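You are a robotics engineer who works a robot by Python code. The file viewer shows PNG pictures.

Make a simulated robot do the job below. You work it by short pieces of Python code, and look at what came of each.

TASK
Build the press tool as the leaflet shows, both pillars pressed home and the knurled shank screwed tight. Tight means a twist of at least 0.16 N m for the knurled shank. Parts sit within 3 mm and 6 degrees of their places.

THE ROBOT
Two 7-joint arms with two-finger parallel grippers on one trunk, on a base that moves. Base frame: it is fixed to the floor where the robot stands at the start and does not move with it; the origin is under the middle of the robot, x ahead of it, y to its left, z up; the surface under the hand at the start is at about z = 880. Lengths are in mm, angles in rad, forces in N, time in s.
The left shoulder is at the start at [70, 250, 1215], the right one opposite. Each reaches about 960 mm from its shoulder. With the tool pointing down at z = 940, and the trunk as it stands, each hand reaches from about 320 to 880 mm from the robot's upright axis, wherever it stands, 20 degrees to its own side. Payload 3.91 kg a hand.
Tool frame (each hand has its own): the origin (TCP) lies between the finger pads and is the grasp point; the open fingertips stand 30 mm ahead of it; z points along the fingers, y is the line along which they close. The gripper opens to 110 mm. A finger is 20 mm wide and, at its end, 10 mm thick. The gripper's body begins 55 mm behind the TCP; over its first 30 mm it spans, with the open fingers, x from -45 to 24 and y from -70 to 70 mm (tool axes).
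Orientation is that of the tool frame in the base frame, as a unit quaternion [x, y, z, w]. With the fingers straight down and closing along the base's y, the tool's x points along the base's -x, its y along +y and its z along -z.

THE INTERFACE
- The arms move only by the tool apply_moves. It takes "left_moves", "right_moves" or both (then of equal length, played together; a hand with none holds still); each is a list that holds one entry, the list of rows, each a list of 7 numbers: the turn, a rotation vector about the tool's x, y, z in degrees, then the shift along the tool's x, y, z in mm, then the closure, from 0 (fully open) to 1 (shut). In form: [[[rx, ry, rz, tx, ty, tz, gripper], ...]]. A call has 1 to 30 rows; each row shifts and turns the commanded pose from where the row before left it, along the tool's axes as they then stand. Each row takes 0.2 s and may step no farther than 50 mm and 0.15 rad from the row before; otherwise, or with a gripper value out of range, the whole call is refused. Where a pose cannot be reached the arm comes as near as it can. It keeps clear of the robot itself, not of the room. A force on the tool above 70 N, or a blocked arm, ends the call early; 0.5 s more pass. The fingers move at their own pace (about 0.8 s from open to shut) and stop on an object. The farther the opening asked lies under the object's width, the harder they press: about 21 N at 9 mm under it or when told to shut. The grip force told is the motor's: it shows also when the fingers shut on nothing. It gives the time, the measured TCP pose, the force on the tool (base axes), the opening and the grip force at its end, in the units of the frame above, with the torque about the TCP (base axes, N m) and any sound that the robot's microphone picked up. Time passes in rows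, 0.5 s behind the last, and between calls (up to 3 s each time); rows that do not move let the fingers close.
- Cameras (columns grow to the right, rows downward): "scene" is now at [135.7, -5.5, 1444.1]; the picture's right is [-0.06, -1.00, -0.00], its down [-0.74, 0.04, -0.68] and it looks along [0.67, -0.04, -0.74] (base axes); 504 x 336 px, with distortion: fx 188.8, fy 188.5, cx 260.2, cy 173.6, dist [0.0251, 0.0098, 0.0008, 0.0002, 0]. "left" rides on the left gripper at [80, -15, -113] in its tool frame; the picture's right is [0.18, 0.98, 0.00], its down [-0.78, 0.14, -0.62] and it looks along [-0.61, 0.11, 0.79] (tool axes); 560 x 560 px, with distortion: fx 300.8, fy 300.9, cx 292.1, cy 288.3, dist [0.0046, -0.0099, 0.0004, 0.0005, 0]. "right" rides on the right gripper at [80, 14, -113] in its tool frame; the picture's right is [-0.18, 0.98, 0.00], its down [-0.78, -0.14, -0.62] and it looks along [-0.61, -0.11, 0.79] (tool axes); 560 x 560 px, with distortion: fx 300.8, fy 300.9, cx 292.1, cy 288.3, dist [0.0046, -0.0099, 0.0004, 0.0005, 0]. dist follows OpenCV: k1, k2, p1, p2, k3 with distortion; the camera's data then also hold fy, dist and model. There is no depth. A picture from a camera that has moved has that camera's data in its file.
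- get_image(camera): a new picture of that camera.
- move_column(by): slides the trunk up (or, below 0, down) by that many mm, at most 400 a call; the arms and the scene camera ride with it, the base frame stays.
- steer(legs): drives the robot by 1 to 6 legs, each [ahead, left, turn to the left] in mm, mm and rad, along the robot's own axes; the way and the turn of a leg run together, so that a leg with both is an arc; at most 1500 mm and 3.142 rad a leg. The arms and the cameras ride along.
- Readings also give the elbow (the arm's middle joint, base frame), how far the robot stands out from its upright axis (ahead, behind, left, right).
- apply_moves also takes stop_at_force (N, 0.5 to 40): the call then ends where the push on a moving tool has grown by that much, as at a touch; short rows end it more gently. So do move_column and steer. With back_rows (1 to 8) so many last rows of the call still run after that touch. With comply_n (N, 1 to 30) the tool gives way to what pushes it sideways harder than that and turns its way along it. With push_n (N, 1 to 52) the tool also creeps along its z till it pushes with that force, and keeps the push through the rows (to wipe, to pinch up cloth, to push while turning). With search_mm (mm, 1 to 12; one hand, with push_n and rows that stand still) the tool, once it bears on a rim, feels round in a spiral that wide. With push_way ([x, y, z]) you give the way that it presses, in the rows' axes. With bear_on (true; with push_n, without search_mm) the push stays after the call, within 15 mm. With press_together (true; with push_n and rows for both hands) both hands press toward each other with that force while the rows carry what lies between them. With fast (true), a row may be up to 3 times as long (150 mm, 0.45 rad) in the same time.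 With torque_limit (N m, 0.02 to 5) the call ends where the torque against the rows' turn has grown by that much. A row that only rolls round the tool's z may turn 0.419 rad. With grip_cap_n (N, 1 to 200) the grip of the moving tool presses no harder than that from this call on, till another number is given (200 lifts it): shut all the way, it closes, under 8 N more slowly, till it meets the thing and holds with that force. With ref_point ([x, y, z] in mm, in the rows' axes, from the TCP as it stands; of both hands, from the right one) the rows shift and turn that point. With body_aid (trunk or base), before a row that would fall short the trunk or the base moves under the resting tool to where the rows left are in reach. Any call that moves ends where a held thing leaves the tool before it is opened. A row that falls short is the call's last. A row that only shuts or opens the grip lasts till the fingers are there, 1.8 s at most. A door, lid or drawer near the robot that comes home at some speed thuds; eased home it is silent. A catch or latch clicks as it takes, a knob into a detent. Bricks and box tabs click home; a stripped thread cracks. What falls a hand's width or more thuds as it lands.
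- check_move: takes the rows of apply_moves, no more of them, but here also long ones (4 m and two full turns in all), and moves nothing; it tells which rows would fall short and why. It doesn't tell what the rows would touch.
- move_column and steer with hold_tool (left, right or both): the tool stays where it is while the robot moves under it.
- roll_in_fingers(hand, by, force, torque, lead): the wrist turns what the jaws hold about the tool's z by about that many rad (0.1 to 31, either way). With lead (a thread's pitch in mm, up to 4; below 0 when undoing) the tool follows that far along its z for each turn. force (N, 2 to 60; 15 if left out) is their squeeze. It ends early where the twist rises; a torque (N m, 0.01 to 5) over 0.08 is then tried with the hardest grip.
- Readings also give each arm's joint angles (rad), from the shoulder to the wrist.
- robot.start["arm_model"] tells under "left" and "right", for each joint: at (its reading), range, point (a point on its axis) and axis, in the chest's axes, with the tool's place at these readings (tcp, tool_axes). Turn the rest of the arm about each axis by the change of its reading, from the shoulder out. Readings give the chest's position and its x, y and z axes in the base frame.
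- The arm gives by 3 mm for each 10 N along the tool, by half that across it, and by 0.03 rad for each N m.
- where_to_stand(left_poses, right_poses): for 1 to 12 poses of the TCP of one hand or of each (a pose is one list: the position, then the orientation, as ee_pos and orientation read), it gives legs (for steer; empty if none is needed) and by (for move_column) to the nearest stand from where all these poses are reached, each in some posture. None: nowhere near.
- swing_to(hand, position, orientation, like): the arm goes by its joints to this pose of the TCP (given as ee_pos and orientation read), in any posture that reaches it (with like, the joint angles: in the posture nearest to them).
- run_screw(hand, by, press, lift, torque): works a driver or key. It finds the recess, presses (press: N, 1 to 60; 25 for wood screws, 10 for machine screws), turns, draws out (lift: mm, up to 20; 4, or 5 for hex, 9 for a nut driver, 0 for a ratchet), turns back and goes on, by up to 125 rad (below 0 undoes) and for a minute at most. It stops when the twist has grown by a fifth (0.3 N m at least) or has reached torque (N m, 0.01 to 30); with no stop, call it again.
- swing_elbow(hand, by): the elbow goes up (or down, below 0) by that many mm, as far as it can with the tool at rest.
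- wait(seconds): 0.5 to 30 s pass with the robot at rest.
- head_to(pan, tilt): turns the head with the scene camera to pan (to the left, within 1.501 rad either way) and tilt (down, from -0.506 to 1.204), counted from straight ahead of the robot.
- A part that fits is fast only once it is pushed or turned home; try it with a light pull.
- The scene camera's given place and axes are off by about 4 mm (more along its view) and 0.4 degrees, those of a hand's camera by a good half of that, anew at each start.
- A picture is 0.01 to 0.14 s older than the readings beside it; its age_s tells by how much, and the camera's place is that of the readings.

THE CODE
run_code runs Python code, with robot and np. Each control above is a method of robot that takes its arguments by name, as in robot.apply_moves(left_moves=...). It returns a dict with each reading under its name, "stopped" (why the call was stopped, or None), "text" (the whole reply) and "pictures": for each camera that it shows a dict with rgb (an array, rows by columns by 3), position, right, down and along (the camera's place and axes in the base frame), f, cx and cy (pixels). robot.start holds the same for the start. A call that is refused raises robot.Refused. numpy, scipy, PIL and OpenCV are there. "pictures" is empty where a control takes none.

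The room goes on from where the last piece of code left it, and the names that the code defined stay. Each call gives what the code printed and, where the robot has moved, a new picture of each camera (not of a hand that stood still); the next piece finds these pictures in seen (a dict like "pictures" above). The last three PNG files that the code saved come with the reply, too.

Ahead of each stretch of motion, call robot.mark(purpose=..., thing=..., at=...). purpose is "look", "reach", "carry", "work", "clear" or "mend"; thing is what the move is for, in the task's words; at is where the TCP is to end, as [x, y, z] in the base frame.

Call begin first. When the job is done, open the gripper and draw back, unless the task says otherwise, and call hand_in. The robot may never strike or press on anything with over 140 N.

Request:
begin()

```text
The code runs in /workdir/runs/start0.
t: 0.0
left_ee_pos: [633.4, 176.8, 1146.0]
left_orientation: [-0.001, 1.0, 0.0, -0.001]
left_ft_force: [0.0, 0.0, -0.2]
left_torque: [-0.01, 0.03, -0.03]
left_opening: 110.1
left_finger_force: 0.1
left_joint angles: [1.662, 0.606, -1.381, 1.555, -1.501, 1.812, -2.175]
left_elbow: [409.7, 461.5, 1247.0]
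right_ee_pos: [459.8, -329.9, 1220.4]
right_orientation: [0.001, 1.0, 0.001, -0.001]
right_ft_force: [-0.5, -0.3, 0.0]
right_torque: [-0.03, 0.01, 0.0]
right_opening: 109.8
right_finger_force: 0.1
right_joint angles: [1.709, 1.108, -1.162, 2.032, -1.258, 2.011, -2.135]
right_elbow: [259.9, -598.2, 1250.0]
trunk travel left (down, up): [-650.0, 290.0]
robot x, y, heading: [2.2, 0.0, 0.001]
stands out: [688.0, 290.0, 540.0, 681.0]
chest position: [3.9, -1.4, 1215.7]
chest axes: [[1.0, 0.0, -0.0039], [0.0, 1.0, 0.0006], [0.0039, -0.0006, 1.0]]
head pan, tilt: [-0.058, 0.826]
at 0 s; pictures: scene, right, left
```

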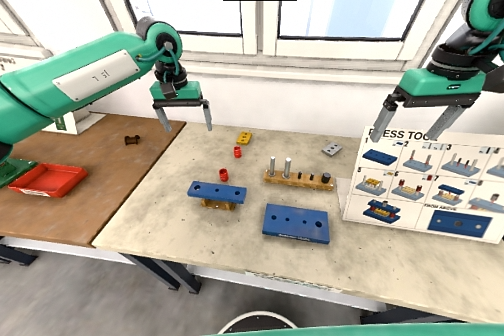

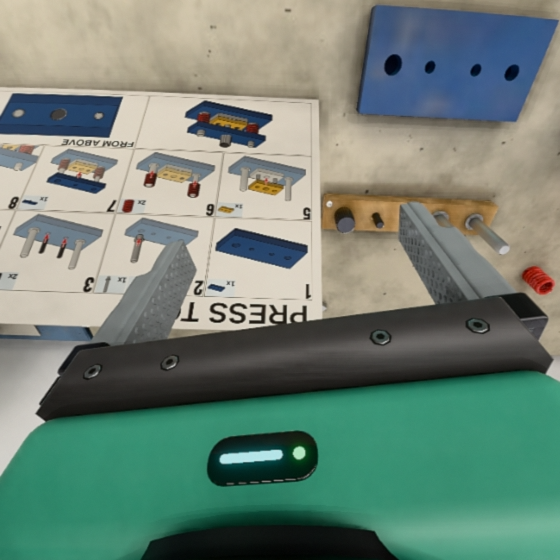

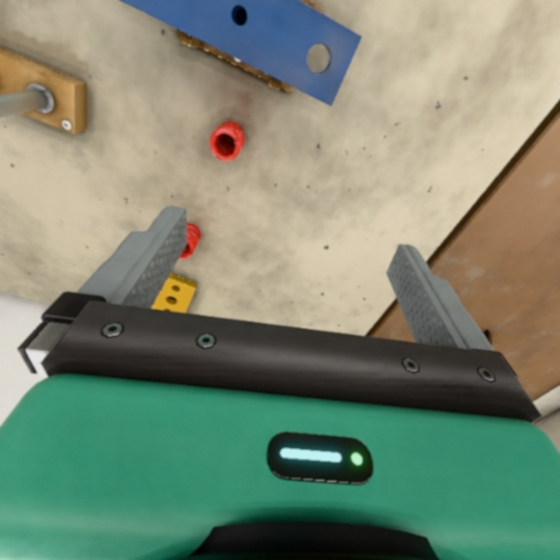

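```python
from PIL import Image
import cv2, json
print(robot.start.keys())
P=robot.start['pictures']
for k,v in P.items():
    print(k,{a:(b if a!='rgb' else b.shape) for a,b in v.items()})
def up(img,box,s,name,rot=False):
    im=Image.fromarray(np.asarray(img,dtype=np.uint8)).crop(box)
    im=im.resize((int(im.width*s),int(im.height*s)),Image.BICUBIC)
    if rot: im=im.rotate(180)
    im.save(name)
up(P['right']['rgb'],(0,80,330,340),4,'a.png',True)
up(P['scene']['rgb'],(170,115,350,255),6,'b.png')
up(P['scene']['rgb'],(335,115,504,255),6,'c.png')
print(json.dumps(robot.start['arm_model'],default=str))
```

```text
dict_keys(['stopped', 'text', 't', 'left_ee_pos', 'left_orientation', 'left_ft_force', 'left_torque', 'left_opening', 'left_finger_force', 'left_joint angles', 'left_elbow', 'right_ee_pos', 'right_orientation', 'right_ft_force', 'right_torque', 'right_opening', 'right_finger_force', 'right_joint angles', 'right_elbow', 'trunk travel left (down, up)', 'robot x, y, heading', 'stands out', 'chest position', 'chest axes', 'head pan, tilt', 'pictures', 'arm_model'])
scene {'position': array([ 135.7,   -5.5, 1444.1]), 'right': array([-5.700e-02, -9.984e-01, -4.000e-04]), 'down': array([-0.736 ,  0.0423, -0.6756]), 'along': array([ 0.6745, -0.0382, -0.7373]), 'f': 188.8, 'cx': 260.2, 'cy': 173.6, 'fy': 188.5, 'dist': array([0.0251, 0.0098, 0.0008, 0.0002, 0.    ]), 'model': 'radial', 'age_s': 0.121, 'rgb': (336, 504, 3)}
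right {'position': array([ 380.2, -315.4, 1335.8]), 'right': array([ 1.787e-01,  9.839e-01, -2.000e-04]), 'down': array([ 0.7752, -0.1406,  0.6159]), 'along': array([ 0.6059, -0.1102, -0.7878]), 'f': 300.8, 'cx': 292.1, 'cy': 288.3, 'fy': 300.9, 'dist': array([ 0.0046, -0.0099,  0.0004,  0.0005,  0.    ]), 'model': 'radial', 'age_s': 0.128, 'rgb': (560, 560, 3)}
left {'position': array([ 552. ,  161.7, 1260.1]), 'right': array([-1.783e-01,  9.840e-01, -1.000e-04]), 'down': array([0.7756, 0.1405, 0.6154]), 'along': array([ 0.6055,  0.1097, -0.7882]), 'f': 300.8, 'cx': 292.1, 'cy': 288.3, 'fy': 300.9, 'dist': array([ 0.0046, -0.0099,  0.0004,  0.0005,  0.    ]), 'model': 'radial', 'age_s': 0.138, 'rgb': (560, 560, 3)}
{"left": {"at": [1.66086, 0.60476, -1.38073, 1.55544, -1.50098, 1.81113, -2.17468], "range": [[-1.15192, 2.96706], [-0.40143, 2.56563], [-2.56563, 2.56563], [0.03491, 2.51327], [-2.86234, 2.86234], [-2.00713, 2.00713], [-3.00197, 3.00197]], "point": [[65.3, 175.2, 0.5], [65.3, 250.8, 0.4], [163.6, 319.0, 9.6], [403.7, 462.1, 36.0], [485.1, 379.1, 66.1], [623.7, 178.2, 127.0], [624.0, 178.1, 72.0]], "axis": [[0.0, -1.0, 0.0006], [-0.0938, 0.0006, 0.9956], [-0.819, -0.5686, -0.0768], [0.1991, -0.156, -0.9675], [-0.5508, 0.7988, -0.2421], [0.8225, 0.5687, 0.0053], [-0.0068, 0.0005, 1.0]], "slides": [false, false, false, false, false, false, false], "tcp": [625.0, 178.1, -63.0], "tool_axes": [[-1.0, -0.0011, -0.0068], [-0.0011, 1.0, -0.0005], [0.0068, -0.0005, -1.0]]}, "right": {"at": [1.7092, 1.10811, -1.16152, 2.03156, -1.25803, 2.01062, -2.13506], "range": [[-1.15192, 2.96706], [-0.40143, 2.56563], [-2.56563, 2.56563], [0.03491, 2.51327], [-2.86234, 2.86234], [-2.00713, 2.00713], [-3.00197, 3.00197]], "point": [[65.3, -173.6, 0.7], [65.3, -249.2, 0.7], [118.3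, -356.6, 8.4], [257.1, -599.0, 36.5], [328.7, -520.8, 92.9], [449.8, -328.3, 200.7], [450.1, -328.4, 145.7]], "axis": [[0.0, -1.0, 0.0006], [0.1418, -0.0006, -0.9899], [0.4418, -0.8948, 0.0639], [-0.4826, -0.177, 0.8578], [0.481, 0.7649, 0.4285], [-0.8449, 0.5348, -0.0062], [0.0068, -0.0008, -1.0]], "slides": [false, false, false, false, false, false, false], "tcp": [451.0, -328.5, 10.7], "tool_axes": [[-1.0, 0.0, -0.0068], [0.0, 1.0, -0.0008], [0.0068, -0.0008, -1.0]]}}
at 0 s; pictures: a.png, b.png, c.png
```

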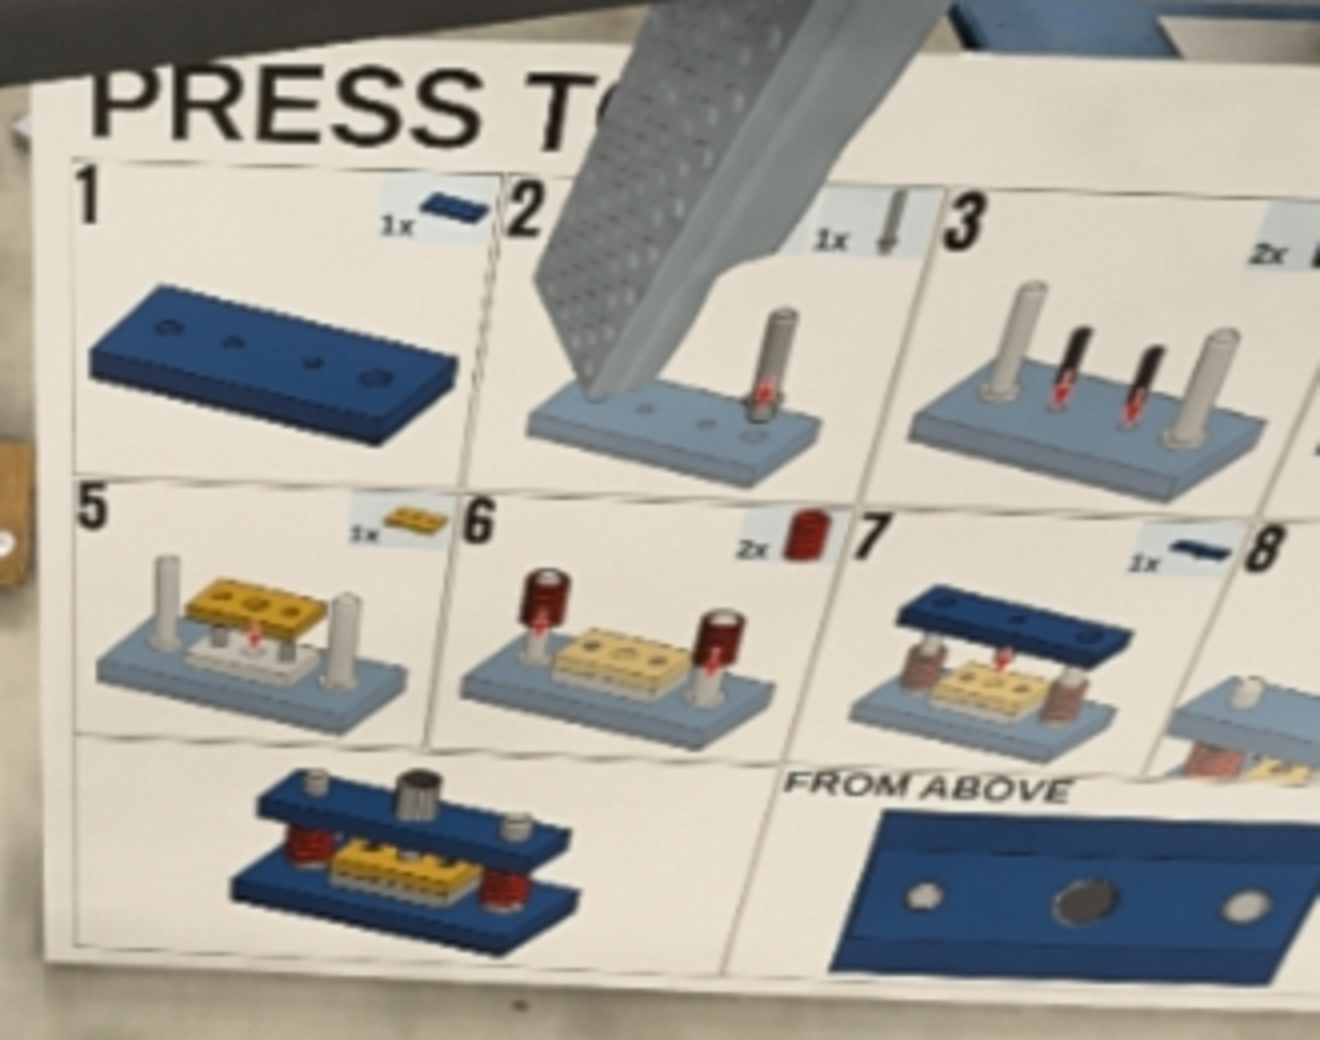

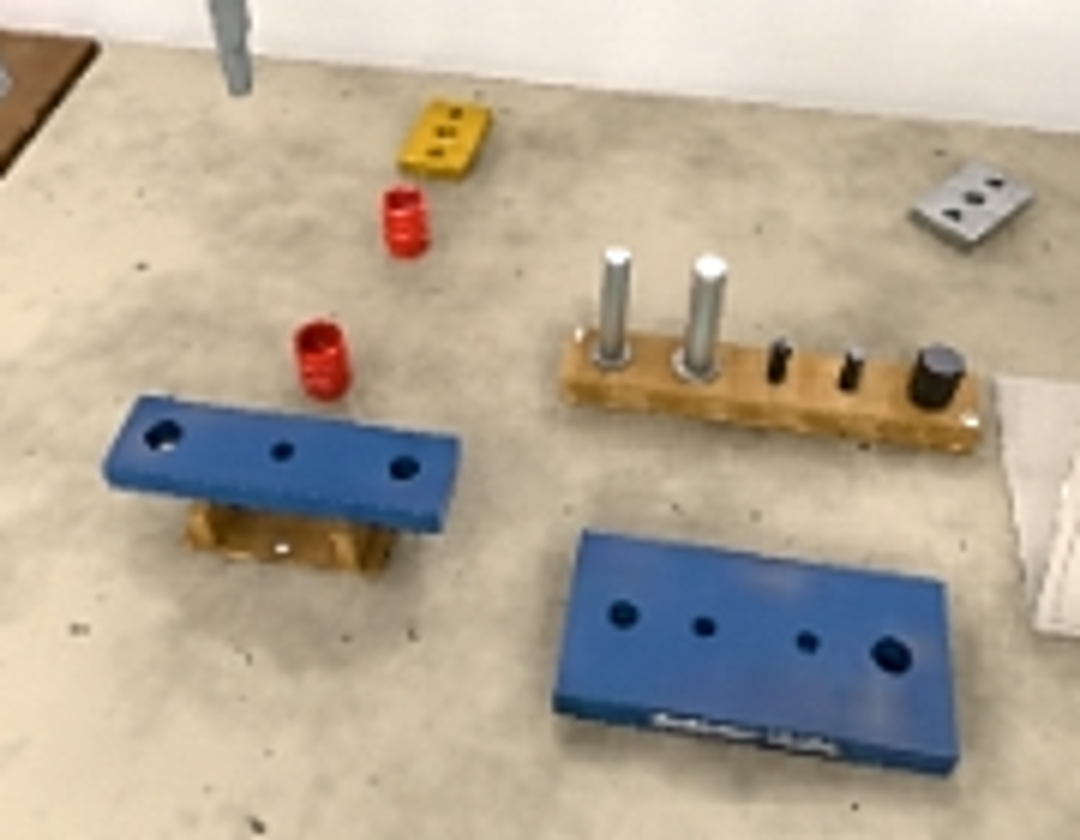

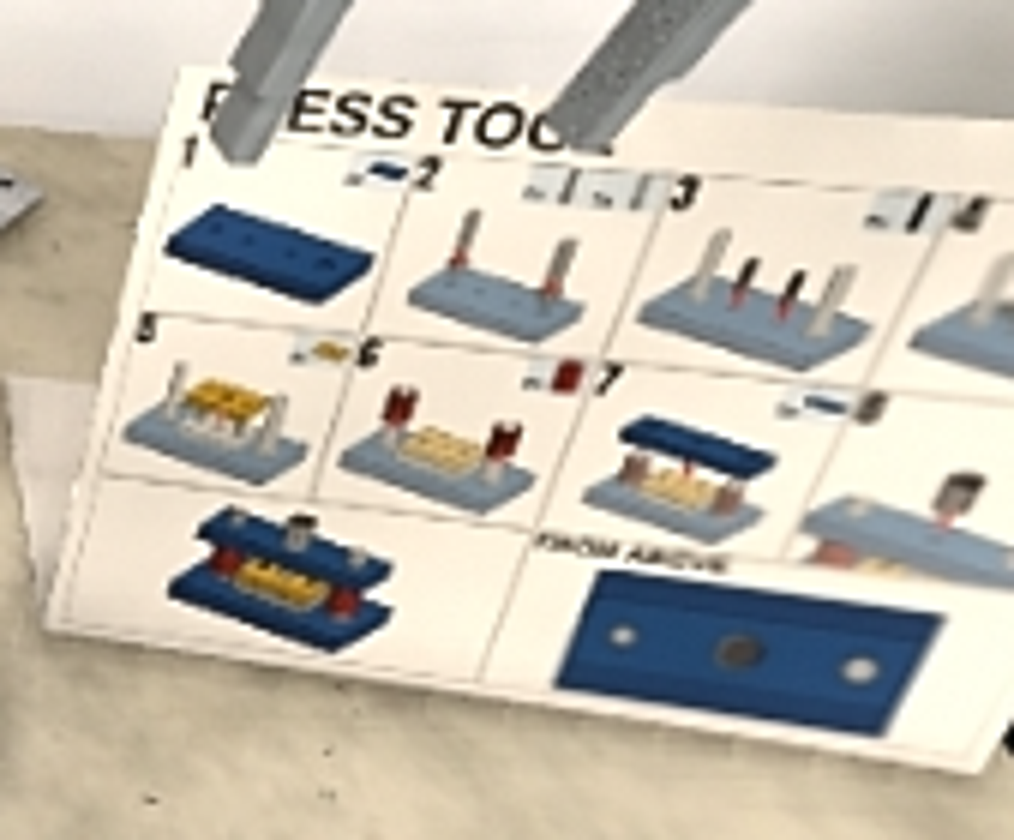

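```python
from scipy.spatial.transform import Rotation as Rot
from scipy.optimize import least_squares
np.set_printoptions(precision=2,suppress=True,linewidth=160)
def Kof(c): return np.array([[c['f'],0,c['cx']],[0,c['fy'],c['cy']],[0,0,1.]])
def Rof(c): 
    M=np.array([c['right'],c['down'],c['along']],float)
    u,s,vt=np.linalg.svd(M); return u@vt
def proj(c,X):
    X=np.atleast_2d(np.array(X,float))
    Y=(X-c['position'])@Rof(c).T
    p,_=cv2.projectPoints(Y,np.zeros(3),np.zeros(3),Kof(c),np.array(c['dist'],float))
    return p.reshape(-1,2)
def ray(c,uv):
    q=cv2.undistortPoints(np.array(uv,float).reshape(-1,1,2),Kof(c),np.array(c['dist'],float)).reshape(-1,2)
    d=np.c_[q,np.ones(len(q))]@Rof(c)
    return d/np.linalg.norm(d,axis=1,keepdims=True)
def onz(c,uv,z):
    d=ray(c,uv); t=(z-c['position'][2])/d[:,2]
    return c['position']+d*t[:,None]
def tri(obs):
    A=np.zeros((3,3));b=np.zeros(3)
    for c,uv in obs:
        d=ray(c,uv)[0];M=np.eye(3)-np.outer(d,d);A+=M;b+=M@c['position']
    X=np.linalg.solve(A,b)
    return X,[np.round(proj(c,X)[0]-np.array(uv),1) for c,uv in obs]
def getpic(cam,n=1):
    out=None;acc=0
    for i in range(n):
        r=robot.get_image(camera=cam)
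        c=r['pictures'][cam] if 'pictures' in r else r
        acc=acc+c['rgb'].astype(float); out=dict(c)
    out['rgb']=np.clip(acc/n,0,255).round().astype(np.uint8)
    return out
from PIL import ImageDraw
def zoom(c,box,s,name,pts=None,grid=10,lines=None):
    im=Image.fromarray(np.asarray(c['rgb'],dtype=np.uint8)).crop(box)
    im=im.resize((int(im.width*s),int(im.height*s)),Image.BICUBIC)
    d=ImageDraw.Draw(im)
    f=lambda p:((p[0]+.5-box[0])*s,(p[1]+.5-box[1])*s)
    if grid:
        for u in range((box[0]//grid+1)*grid,box[2],grid):
            x=f((u,0))[0]; d.line([x,0,x,8],fill=(255,0,255)); d.text((x+2,8),str(u),fill=(255,0,255))
        for v in range((box[1]//grid+1)*grid,box[3],grid):
            y=f((0,v))[1]; d.line([0,y,8,y],fill=(255,0,255)); d.text((10,y-4),str(v),fill=(255,0,255))
    if pts is not None:
        for p in pts:
            x,y=f(p); d.line([x-4,y,x+4,y],fill=(0,255,0)); d.line([x,y-4,x,y+4],fill=(0,255,0))
    if lines is not None:
        for L in lines: d.line([f(p) for p in L],fill=(0,255,0))
    im.save(name)
S0=getpic('scene',6);R0=getpic('right',6);L0=getpic('left',6)
robot.mark(purpose='look',thing='leaflet',at=[459.8,-329.9,1220.4])
r=robot.head_to(pan=-0.45,tilt=0.826)
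print(r['text'])
S1=getpic('scene',6)
up(S1['rgb'],(260,100,480,250),6,'a.png')
zoom(R0,(310,0,560,310),4,'b.png',grid=20)
zoom(L0,(0,0,380,330),3,'c.png',grid=20)
```

```text
t: 1.3
left_ee_pos: [633.8, 177.1, 1146.2]
left_orientation: [-0.001, 1.0, 0.001, -0.001]
left_ft_force: [-0.4, -0.2, 0.4]
left_torque: [0.03, 0.03, -0.04]
left_opening: 110.1
left_finger_force: 0.0
left_joint angles: [1.662, 0.604, -1.381, 1.553, -1.501, 1.812, -2.176]
left_elbow: [408.1, 459.3, 1245.1]
right_ee_pos: [460.2, -329.6, 1220.4]
right_orientation: [0.001, 1.0, 0.001, -0.001]
right_ft_force: [0.1, 0.6, 0.2]
right_torque: [-0.05, -0.01, 0.03]
right_opening: 109.8
right_finger_force: 0.1
right_joint angles: [1.709, 1.107, -1.162, 2.03, -1.258, 2.011, -2.135]
right_elbow: [259.9, -598.2, 1250.0]
trunk travel left (down, up): [-650.0, 290.0]
robot x, y, heading: [2.2, 0.0, 0.001]
stands out: [689.0, 290.0, 539.0, 681.0]
chest position: [3.9, -1.4, 1215.7]
chest axes: [[1.0, 0.0, -0.0039], [0.0, 1.0, 0.0006], [0.0039, -0.0006, 1.0]]
head pan, tilt: [-0.452, 0.826]
at 1 s; pictures: scene, a.png, b.png, c.png
```

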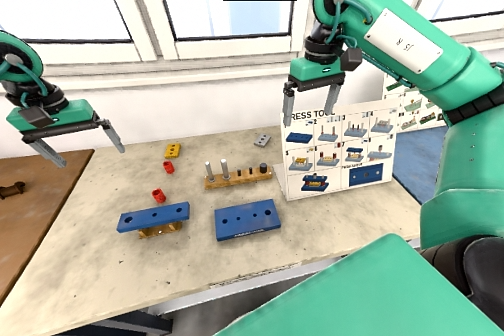

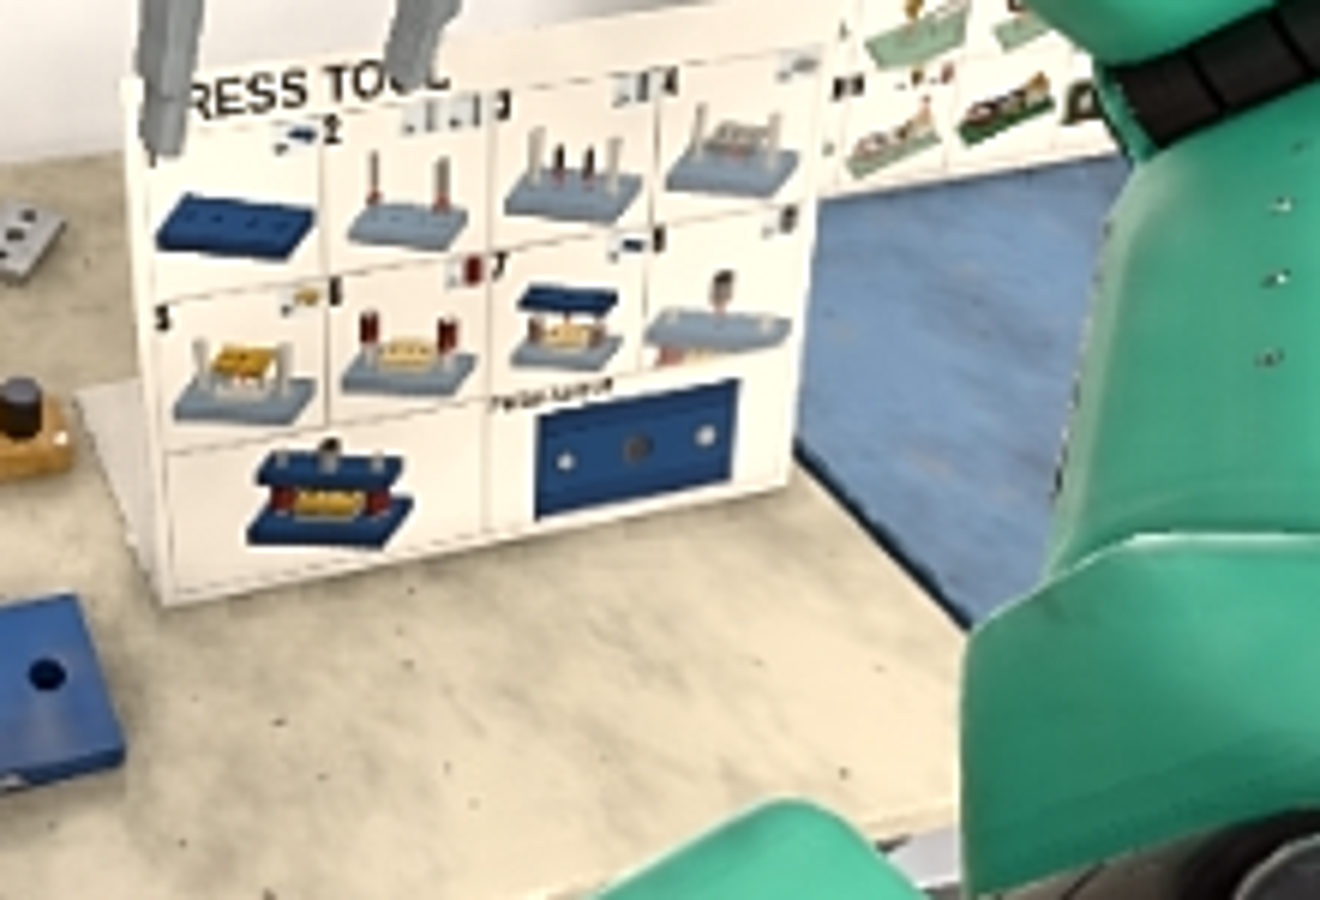

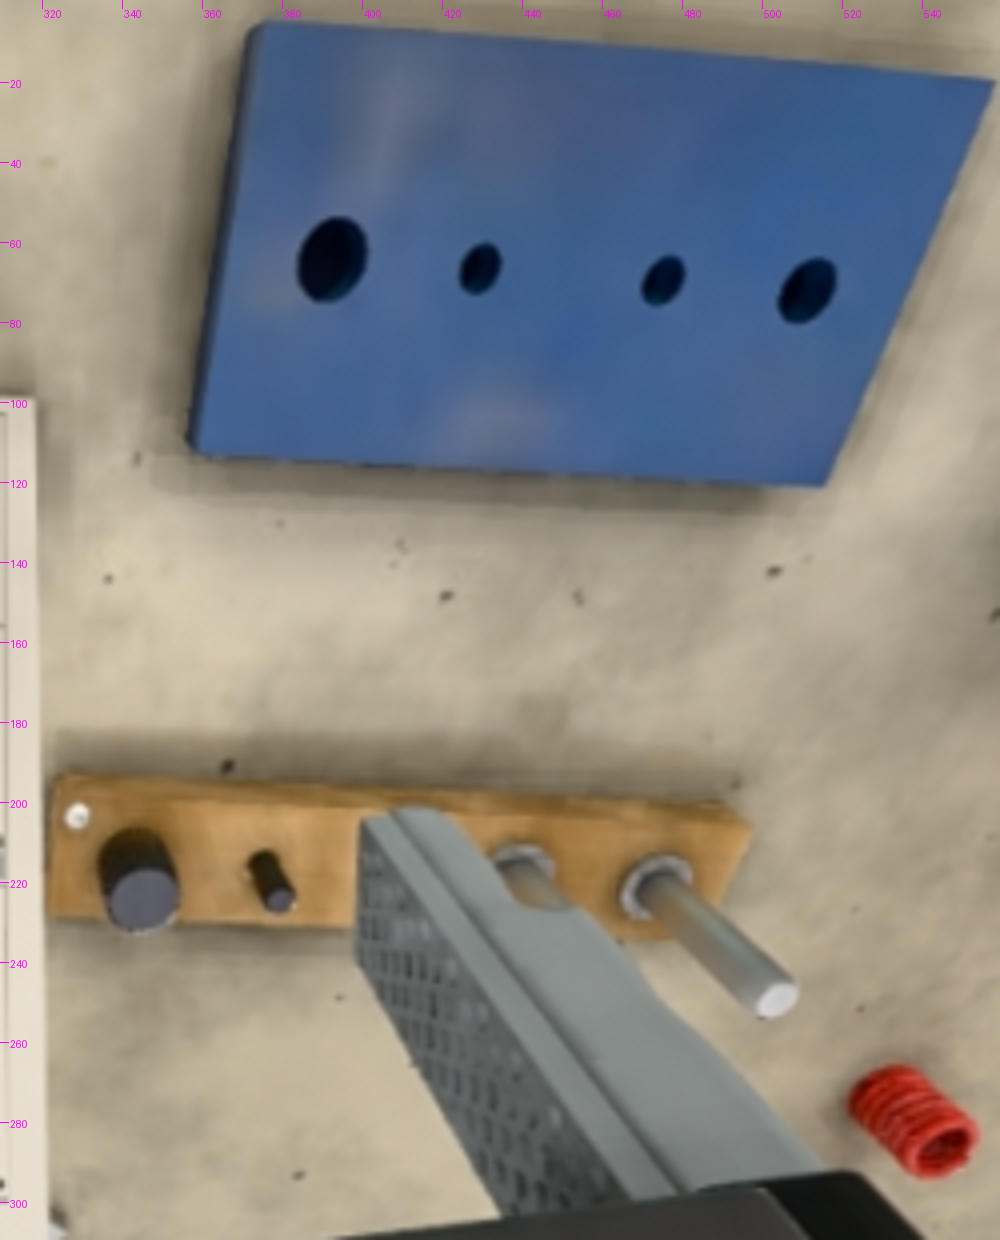

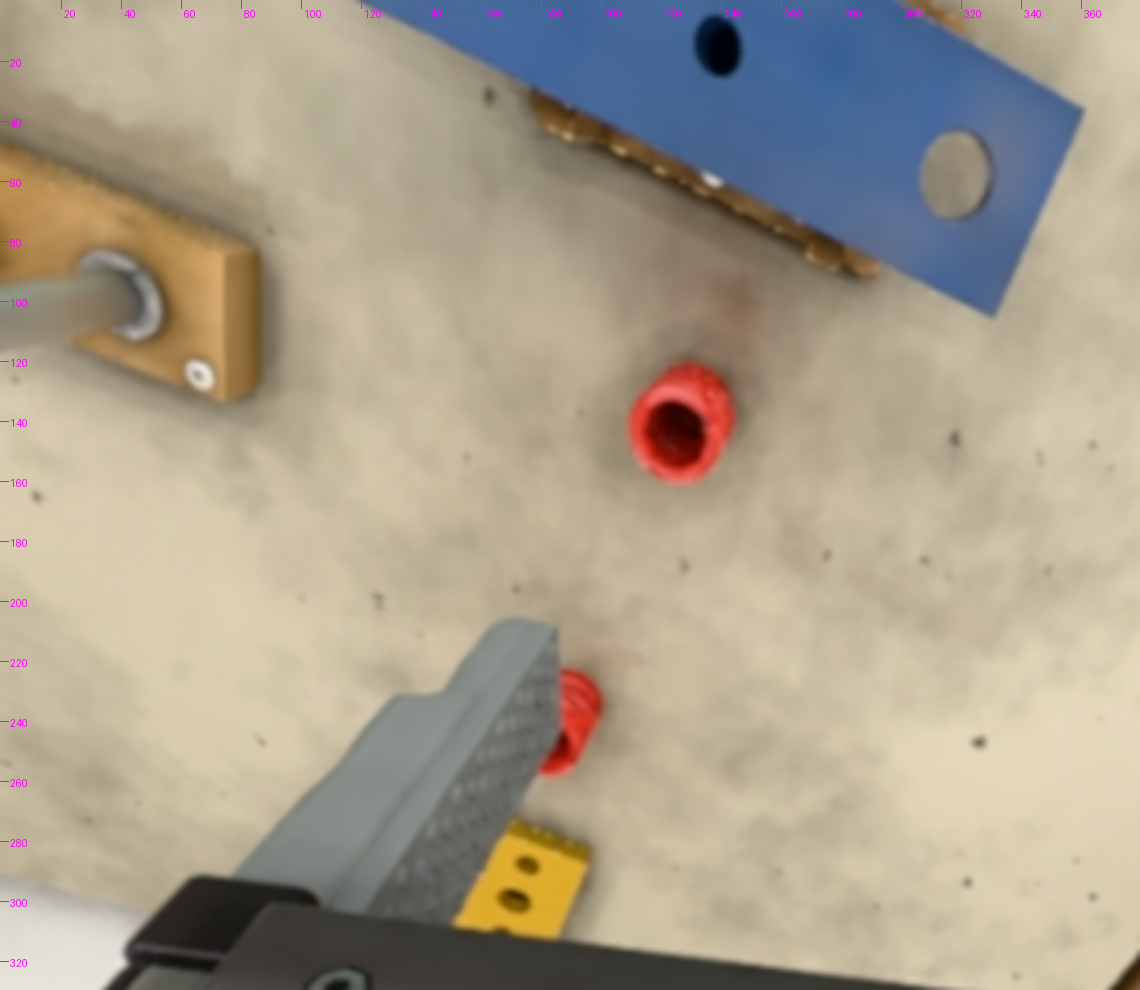

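```python
zoom(S0,(180,120,270,220),12,'a.png')
zoom(S0,(255,135,345,250),11,'b.png')
zoom(S1,(195,125,295,250),10,'c.png')
```

```text
at 1 s; pictures: a.png, b.png, c.png
```

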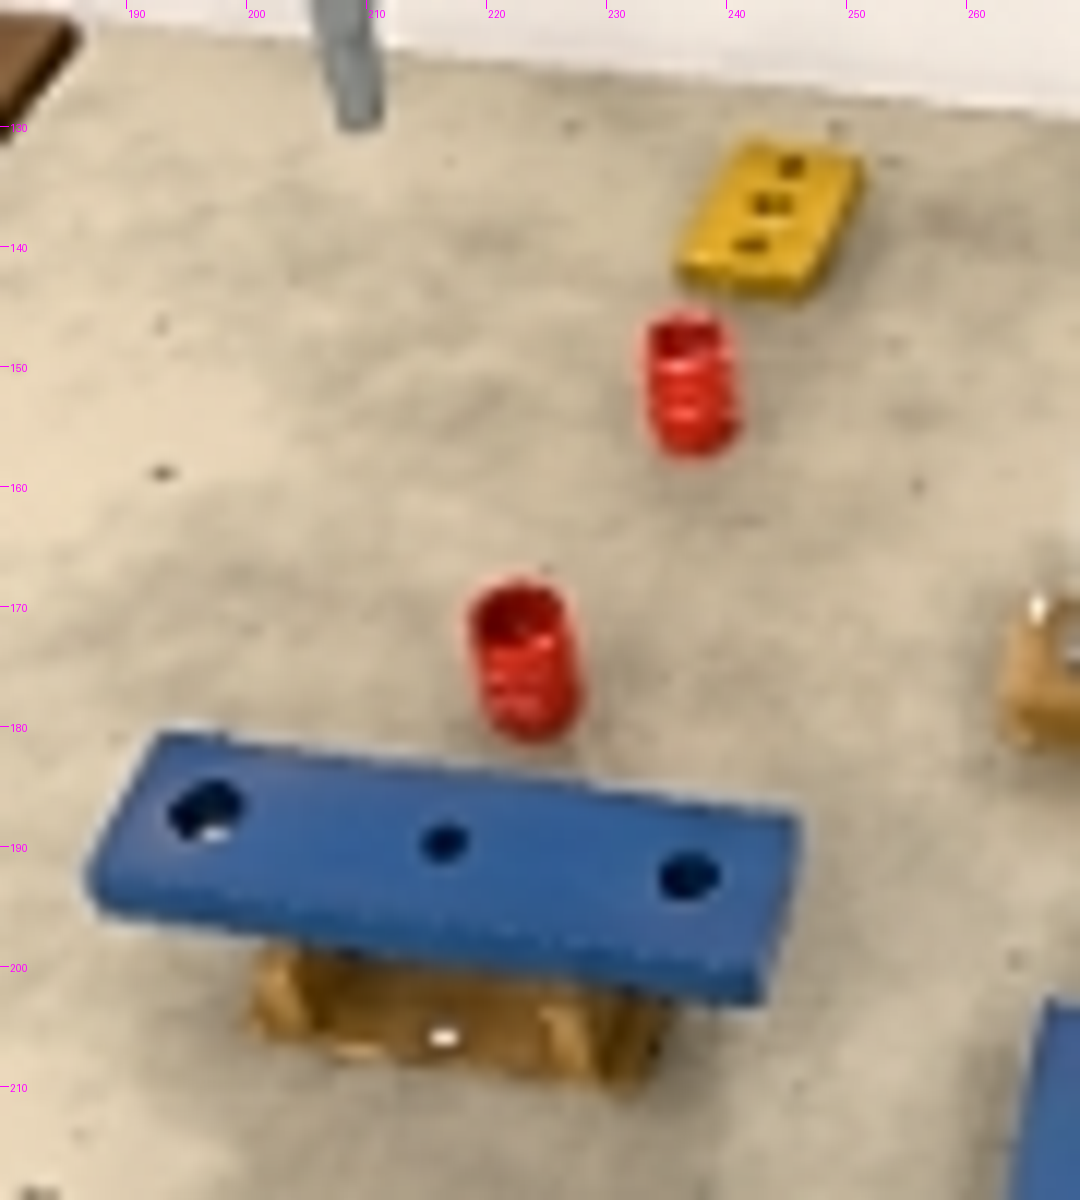

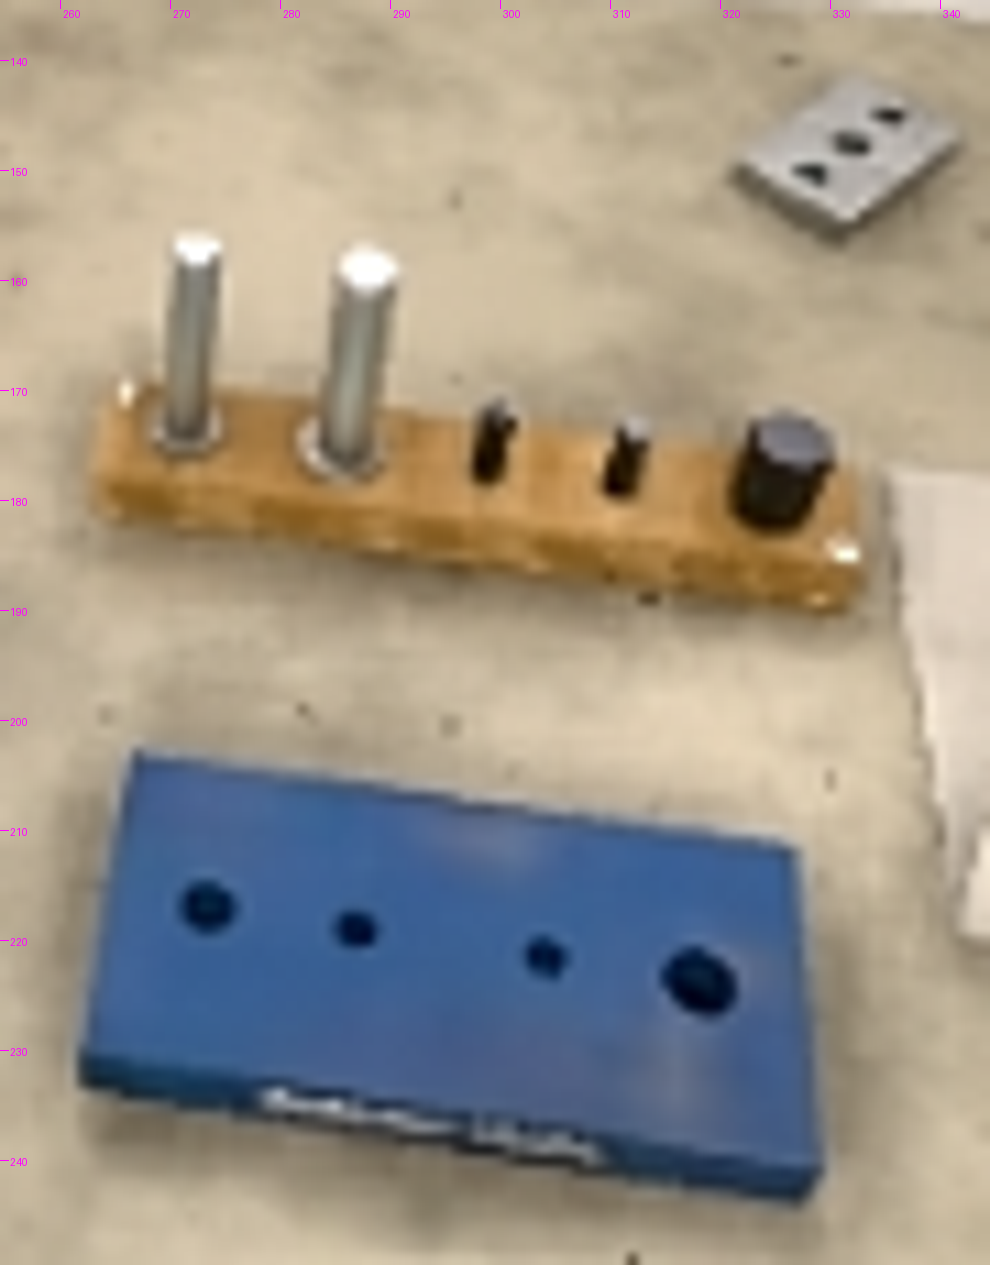

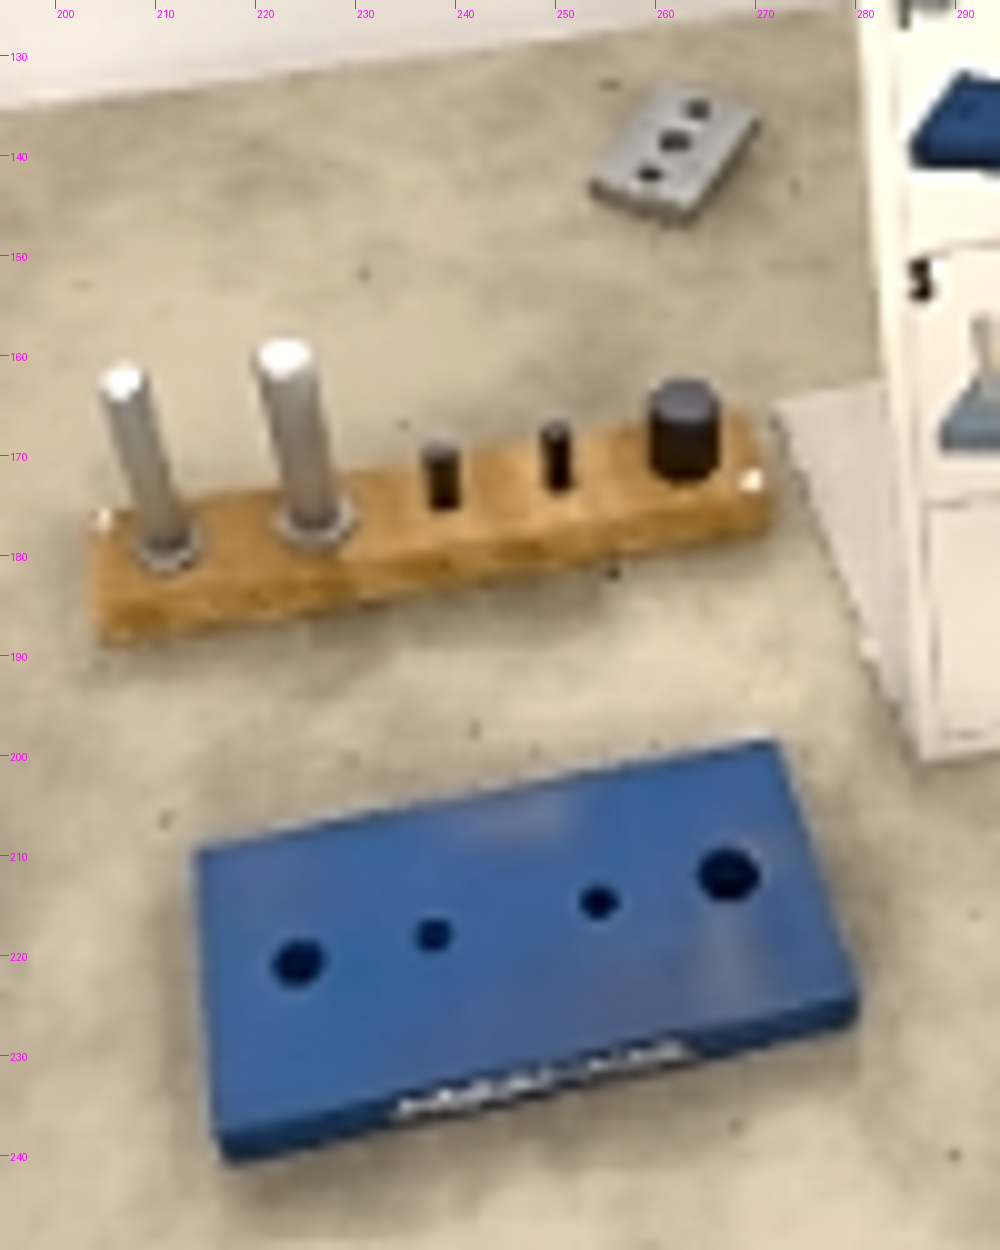

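```python
def Z(box,s): return lambda x,y:(box[0]+x/s-.5,box[1]+y/s-.5)
sa=Z((180,120),12); sb=Z((255,135),11); sc=Z((195,125),10); rb=Z((310,0),4); lc=Z((0,0),3)
obs={
'hA':[(S0,sb(208,907)),(S1,sc(299,963)),(R0,rb(807.5,290))],
'hd1':[(S0,sb(356,930)),(S1,sc(434,935)),(R0,rb(663,280))],
'hd2':[(S0,sb(545,957)),(S1,sc(599,902)),(R0,rb(480,268))],
'hB':[(S0,sb(700,981)),(S1,sc(728,874)),(R0,rb(332,259))],
'c_farL':[(S0,sb(134,752)),(S1,sc(194,850)),(R0,rb(826,488))],
'c_farR':[(S0,sb(798,849)),(S1,sc(776,738)),(R0,rb(197,455))],
'c_nearL':[(S0,sb(80,1045)),(S1,sc(216,1128)),(R0,rb(996,80))],
'c_nearR':[(S0,sb(824,1166)),(S1,sc(860,990)),(R0,rb(264,20))],
'pA_top':[(S0,sb(197,247)),(S1,sc(122,380)),(R0,rb(776,999))],
'pB_top':[(S0,sb(368,267)),(S1,sc(285,356))],
'pA_collar':[(S0,sb(187,430)),(S1,sc(167,548)),(R0,rb(657,887)),(L0,lc(120,294))],
'd2_top':[(S0,sb(633,424)),(S1,sc(557,428)),(R0,rb(280,899))],
'sh_top':[(S0,sb(790,437)),(S1,sc(685,397)),(R0,rb(142,900))],
'screwR':[(S0,sb(844,551)),(S1,sc(751,480)),(R0,rb(77,815))],
'screwL':[(S0,sb(126,392)),(S1,sc(103,519)),(L0,lc(199,375))],
'spr1':[(S0,sa(518,614)),(L0,lc(675,435))],
'spr2':[(S0,sa(686,338)),(R0,rb(942,1145))],
'tpB':[(S0,sa(206,810)),(L0,lc(955,175))],
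'tpC':[(S0,sa(444,843)),(L0,lc(718,45))],
'tp_farL':[(S0,sa(160,732)),(L0,lc(994,318))],
'tp_nearL':[(S0,sa(86,875)),(L0,lc(1085,110))],
'yel_c':[(S0,sa(770,205)),(L0,lc(514,900))],
'yel_n':[(S0,sa(750,245)),(L0,lc(527,865))],
'speck':[(S0,sb(650,597)),(S1,sc(614,572)),(R0,rb(227,766))],
'speck2':[(S0,sa(162,473)),(L0,lc(979,742))],
}
W={}
for k,o in obs.items():
    X,e=tri(o);W[k]=X;print(k,X,e)
print('grey',onz(S0,[sb(811,173),sb(851,144),sb(889,115)],890),onz(S1,[sc(651,174),sc(675,141),sc(698,109)],890))
print('grey corners',onz(S0,[sb(733,167),sb(838,222),sb(962,135),sb(852,75)],890))
print('yellow',onz(S0,[sa(750,245),sa(770,205),sa(791,167)],888))
print('yel corners',onz(S0,[sa(678,260),sa(805,280),sa(864,160),sa(745,138)],888))
print('top',onz(S0,[sa(206,810),sa(444,843),sa(689,876),sa(800,818),sa(760,970)],W['tpC'][2]))
print('pB',onz(S0,[sb(368,267)],W['pA_top'][2]),onz(S0,[sb(340,450)],W['pA_collar'][2]))
print('d1',onz(S0,[sb(499,408)],W['d2_top'][2]),onz(S1,[sc(440,447)],W['d2_top'][2]))
print('leaflet',onz(S0,[(342.3,219.7),(335.5,177.5)],880),onz(S1,[(287,200),(391,181)],880))
```

```text
hA [441.91 -64.24 900.76] [array([-0.4, -0.2]), array([ 0.3, -0. ]), array([-0.1, -0.3])]
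hd1 [ 432.5  -106.43  900.1 ] [array([-0.4, -0.2]), array([0.4, 0. ]), array([ 0.1, -0.1])]
hd2 [ 420.67 -159.36  899.66] [array([-0.4, -0.1]), array([ 0.4, -0. ]), array([0.3, 0.2])]
hB [ 411.14 -201.88  899.71] [array([-0.3, -0.1]), array([0.5, 0.1]), array([0.4, 0.4])]
c_farL [497.23 -46.34 900.99] [array([-0.5, -0.3]), array([ 0.3, -0.2]), array([-0.5, -1. ])]
c_farR [ 454.17 -243.05  896.94] [array([-0.5, -0.3]), array([ 0.4, -0. ]), array([-0.2, -0.4])]
c_nearL [399.82 -24.65 902.86] [array([-0.2, -0.1]), array([0.3, 0.1]), array([0.2, 0.1])]
c_nearR [ 355.82 -220.21  900.33] [array([-0.3,  0. ]), array([0.6, 0.1]), array([0.9, 1. ])]
pA_top [631.64 -76.16 988.14] [array([-0.3, -0.1]), array([ 0.2, -0.2]), array([-0.3, -0.7])]
pB_top [ 600.62 -126.35 1004.61] [array([-0.,  0.]), array([-0., -0.])]
pA_collar [628.   -77.05 906.89] [array([-0. , -0.6]), array([ 0.7, -0.9]), array([ 0.2, -1.7]), array([ 4.3, -1.1])]
d2_top [ 599.54 -223.87  927.66] [array([-0.2,  0.1]), array([ 0.2, -0.1]), array([0.2, 0.2])]
sh_top [ 589.91 -274.07  929.88] [array([-0.1, -0.1]), array([0.3, 0.2]), array([0.3, 0.4])]
screwR [ 566.43 -292.71  897.47] [array([-0.4, -0.2]), array([0.4, 0.1]), array([ 0.1, -0. ])]
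screwL [648.36 -57.62 907.41] [array([ 0.1, -0.8]), array([ 0.5, -0.1]), array([ 3. , -2.1])]
spr1 [636.68 107.5  923.23] [array([ 0.4, -0.2]), array([ 1.4, -0.6])]
spr2 [771.36  59.79 921.28] [array([-0. , -0.1]), array([-0.1, -0.1])]
tpB [550.02 185.69 937.97] [array([ 0.7, -0.2]), array([ 2.6, -0.6])]
tpC [534.05 117.39 938.6 ] [array([ 0.6, -0.3]), array([ 2.5, -0.9])]
tp_farL [582.52 205.54 935.16] [array([ 0.5, -0.1]), array([ 1.9, -0.4])]
tp_nearL [530.   216.75 935.8 ] [array([ 0.3, -0.1]), array([ 1.2, -0.2])]
yel_c [883.36  30.24 898.  ] [array([ 0.2, -0.4]), array([ 1.1, -1.2])]
yel_n [859.36  37.97 896.85] [array([ 0.3, -0.5]), array([ 1.2, -1.2])]
speck [ 567.15 -232.15  873.52] [array([-0.3,  0.1]), array([ 0.3, -0.3]), array([ 0. , -0.1])]
speck2 [762.72 252.65 874.1 ] [array([ 0.6, -0.2]), array([ 1.6, -0.3])]
grey [[ 767.07 -345.97  890.  ]
 [ 784.1  -367.74  890.  ]
 [ 801.67 -389.29  890.  ]] [[ 768.05 -344.2   890.  ]
 [ 785.91 -365.6   890.  ]
 [ 803.95 -387.02  890.  ]]
grey corners [[ 772.67 -315.57  890.  ]
 [ 737.12 -347.71  890.  ]
 [ 787.   -414.88  890.  ]
 [ 829.09 -382.35  890.  ]]
yellow [[867.58  39.97 888.  ]
 [893.5   32.08 888.  ]
 [919.03  23.45 888.  ]]
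yel corners [[859.55  68.27 888.  ]
 [844.09  18.33 888.  ]
 [922.22  -6.79 888.  ]
 [940.64  42.61 888.  ]]
top [[548.85 187.53 938.6 ]
 [532.99 119.22 938.6 ]
 [517.43  50.44 938.6 ]
 [536.09  19.61 938.6 ]
 [484.95  30.63 938.6 ]]
pB [[ 618.19 -130.92  988.14]] [[ 612.29 -129.03  906.89]]
d1 [[ 609.91 -181.02  927.66]] [[ 609.69 -179.04  927.66]]
leaflet [[ 430.69 -292.7   880.  ]
 [ 613.87 -331.19  880.  ]] [[ 435.06 -292.67  880.  ]
 [ 337.94 -700.41  880.  ]]
at 1 s; pictures: none, as the robot has not moved
```

```python
rr=lambda x,y:(330-x/4-.5,340-y/4-.5); s2=Z((335,115),6); s3=Z((260,100),6)
pts=[]
for o in [[(R0,rr(462,490)),(S0,s2(350,341)),(S1,s3(328,277))],[(R0,rr(75,945)),(S0,s2(63,620))],[(R0,rr(947,187)),(S0,s2(672,172)),(S1,s3(487,91))],[(R0,rr(1085,901)),(S0,s2(738,651)),(S1,s3(637,447))],[(R0,rr(45,962)),(S0,s2(45,630)),(S1,s3(163,605))]]:
    X,e=tri(o);pts.append(X);print(X,e)
pts=np.array(pts);cL=pts.mean(0);nL=np.linalg.svd(pts-cL)[2][2];print(nL)
def onplane(c,uv,p0,n):
    d=ray(c,uv);t=((p0-c['position'])@n)/(d@n);return c['position']+d*t[:,None]
print('leaflet corners',onplane(S0,[s2(180,68),s2(45,630),s2(978,773)],cL,nL),onplane(S1,[s3(122,75),s3(163,605),s3(790,487),(400,96)],cL,nL))
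print('table front',onz(S0,[(92,245),(250,272),(400,300),(500,320)],877))
print('table back',onz(S0,[(186,122),(270,129),(350,137)],877))
print({k:v for k,v in r.items() if k not in('text','pictures')})
for c in (R0,L0,S1): print({a:b for a,b in c.items() if a!='rgb'})
np.set_printoptions(precision=4)
print(R0['position'],R0['right'],R0['down'],R0['along'])
np.set_printoptions(precision=2)
print([m for m in dir(robot) if not m.startswith('_')])
import inspect
for m in ['apply_moves','check_move','swing_to','roll_in_fingers','get_image','wait','steer','mark']:
    try: print(m,inspect.signature(getattr(robot,m)))
    except Exception as e: print(m,e)
g=robot.get_image(camera='right');print(g.keys())
```

```text
[ 504.41 -424.41 1028.67] [array([0.5, 0.5]), array([ 0.7, -0.5]), array([-0.2,  0.6])]
[ 434.21 -301.12  885.32] [array([-0. , -0.1]), array([-0., -0.])]
[ 526.77 -534.76 1108.92] [array([4. , 0.5]), array([-0.5, -0.1]), array([ 1.4, -0.2])]
[ 386.83 -604.26  917.68] [array([2.3, 0.7]), array([ 0. , -0.1]), array([0.7, 0. ])]
[ 431.87 -290.63  881.83] [array([0.2, 0.1]), array([-0.3, -0.4]), array([0.4, 0.2])]
[ 0.82 -0.19 -0.54]
leaflet corners [[ 590.56 -332.14 1132.24]
 [ 431.79 -292.3   879.36]
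 [ 339.37 -703.72  880.67]] [[ 592.94 -330.93 1135.42]
 [ 433.6  -290.23  881.37]
 [ 338.96 -702.76  879.71]
 [ 498.54 -750.55 1136.54]]
table front [[ 396.92  478.74  877.  ]
 [ 290.5    13.92  877.  ]
 [ 211.23 -355.77  877.  ]
 [ 173.45 -552.49  877.  ]]
table back [[1055.74  343.63  877.  ]
 [ 965.9  -103.64  877.  ]
 [ 873.38 -489.25  877.  ]]
{'stopped': None, 't': 1.3, 'left_ee_pos': [633.8, 177.1, 1146.2], 'left_orientation': [-0.001, 1.0, 0.001, -0.001], 'left_ft_force': [-0.4, -0.2, 0.4], 'left_torque': [0.03, 0.03, -0.04], 'left_opening': 110.1, 'left_finger_force': 0.0, 'left_joint angles': [1.662, 0.604, -1.381, 1.553, -1.501, 1.812, -2.176], 'left_elbow': [408.1, 459.3, 1245.1], 'right_ee_pos': [460.2, -329.6, 1220.4], 'right_orientation': [0.001, 1.0, 0.001, -0.001], 'right_ft_force': [0.1, 0.6, 0.2], 'right_torque': [-0.05, -0.01, 0.03], 'right_opening': 109.8, 'right_finger_force': 0.1, 'right_joint angles': [1.709, 1.107, -1.162, 2.03, -1.258, 2.011, -2.135], 'right_elbow': [259.9, -598.2, 1250.0], 'trunk travel left (down, up)': [-650.0, 290.0], 'robot x, y, heading': [2.2, 0.0, 0.001], 'stands out': [689.0, 290.0, 539.0, 681.0], 'chest position': [3.9, -1.4, 1215.7], 'chest axes': [[1.0, 0.0, -0.0039], [0.0, 1.0, 0.0006], [0.0039, -0.0006, 1.0]], 'head pan, tilt': [-0.452, 0.826]}
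{'position': array([ 380.2, -315.4, 1335.8]), 'right': array([ 0.18,  0.98, -0.  ]), 'down': array([ 0.78, -0.14,  0.62]), 'along': array([ 0.61, -0.11, -0.79]), 'f': 300.8, 'cx': 292.1, 'cy': 288.3, 'fy': 300.9, 'dist': array([ 0.  , -0.01,  0.  ,  0.  ,  0.  ]), 'model': 'radial', 'age_s': 0.128}
{'position': array([ 552. ,  161.7, 1260.1]), 'right': array([-0.18,  0.98, -0.  ]), 'down': array([0.78, 0.14, 0.62]), 'along': array([ 0.61,  0.11, -0.79]), 'f': 300.8, 'cx': 292.1, 'cy': 288.3, 'fy': 300.9, 'dist': array([ 0.  , -0.01,  0.  ,  0.  ,  0.  ]), 'model': 'radial', 'age_s': 0.138}
{'position': array([ 127.8,  -36. , 1444.1]), 'right': array([-0.44, -0.9 ,  0.  ]), 'down': array([-0.66,  0.32, -0.68]), 'along': array([ 0.61, -0.3 , -0.74]), 'f': 188.8, 'cx': 260.2, 'cy': 173.6, 'fy': 188.5, 'dist': array([0.03, 0.01, 0.  , 0.  , 0.  ]), 'model': 'radial', 'age_s': 0.118}
[ 380.2 -315.4 1335.8] [ 0.1787  0.9839 -0.0002] [ 0.7752 -0.1406  0.6159] [ 0.6059 -0.1102 -0.7878]
['Refused', 'start']
apply_moves (**given)
check_move (**given)
swing_to (**given)
roll_in_fingers (**given)
get_image (**given)
wait (**given)
steer (**given)
mark (**given)
dict_keys(['stopped', 'text', 'taken', 'pictures'])
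at 1 s; pictures: none, as the robot has not moved
```

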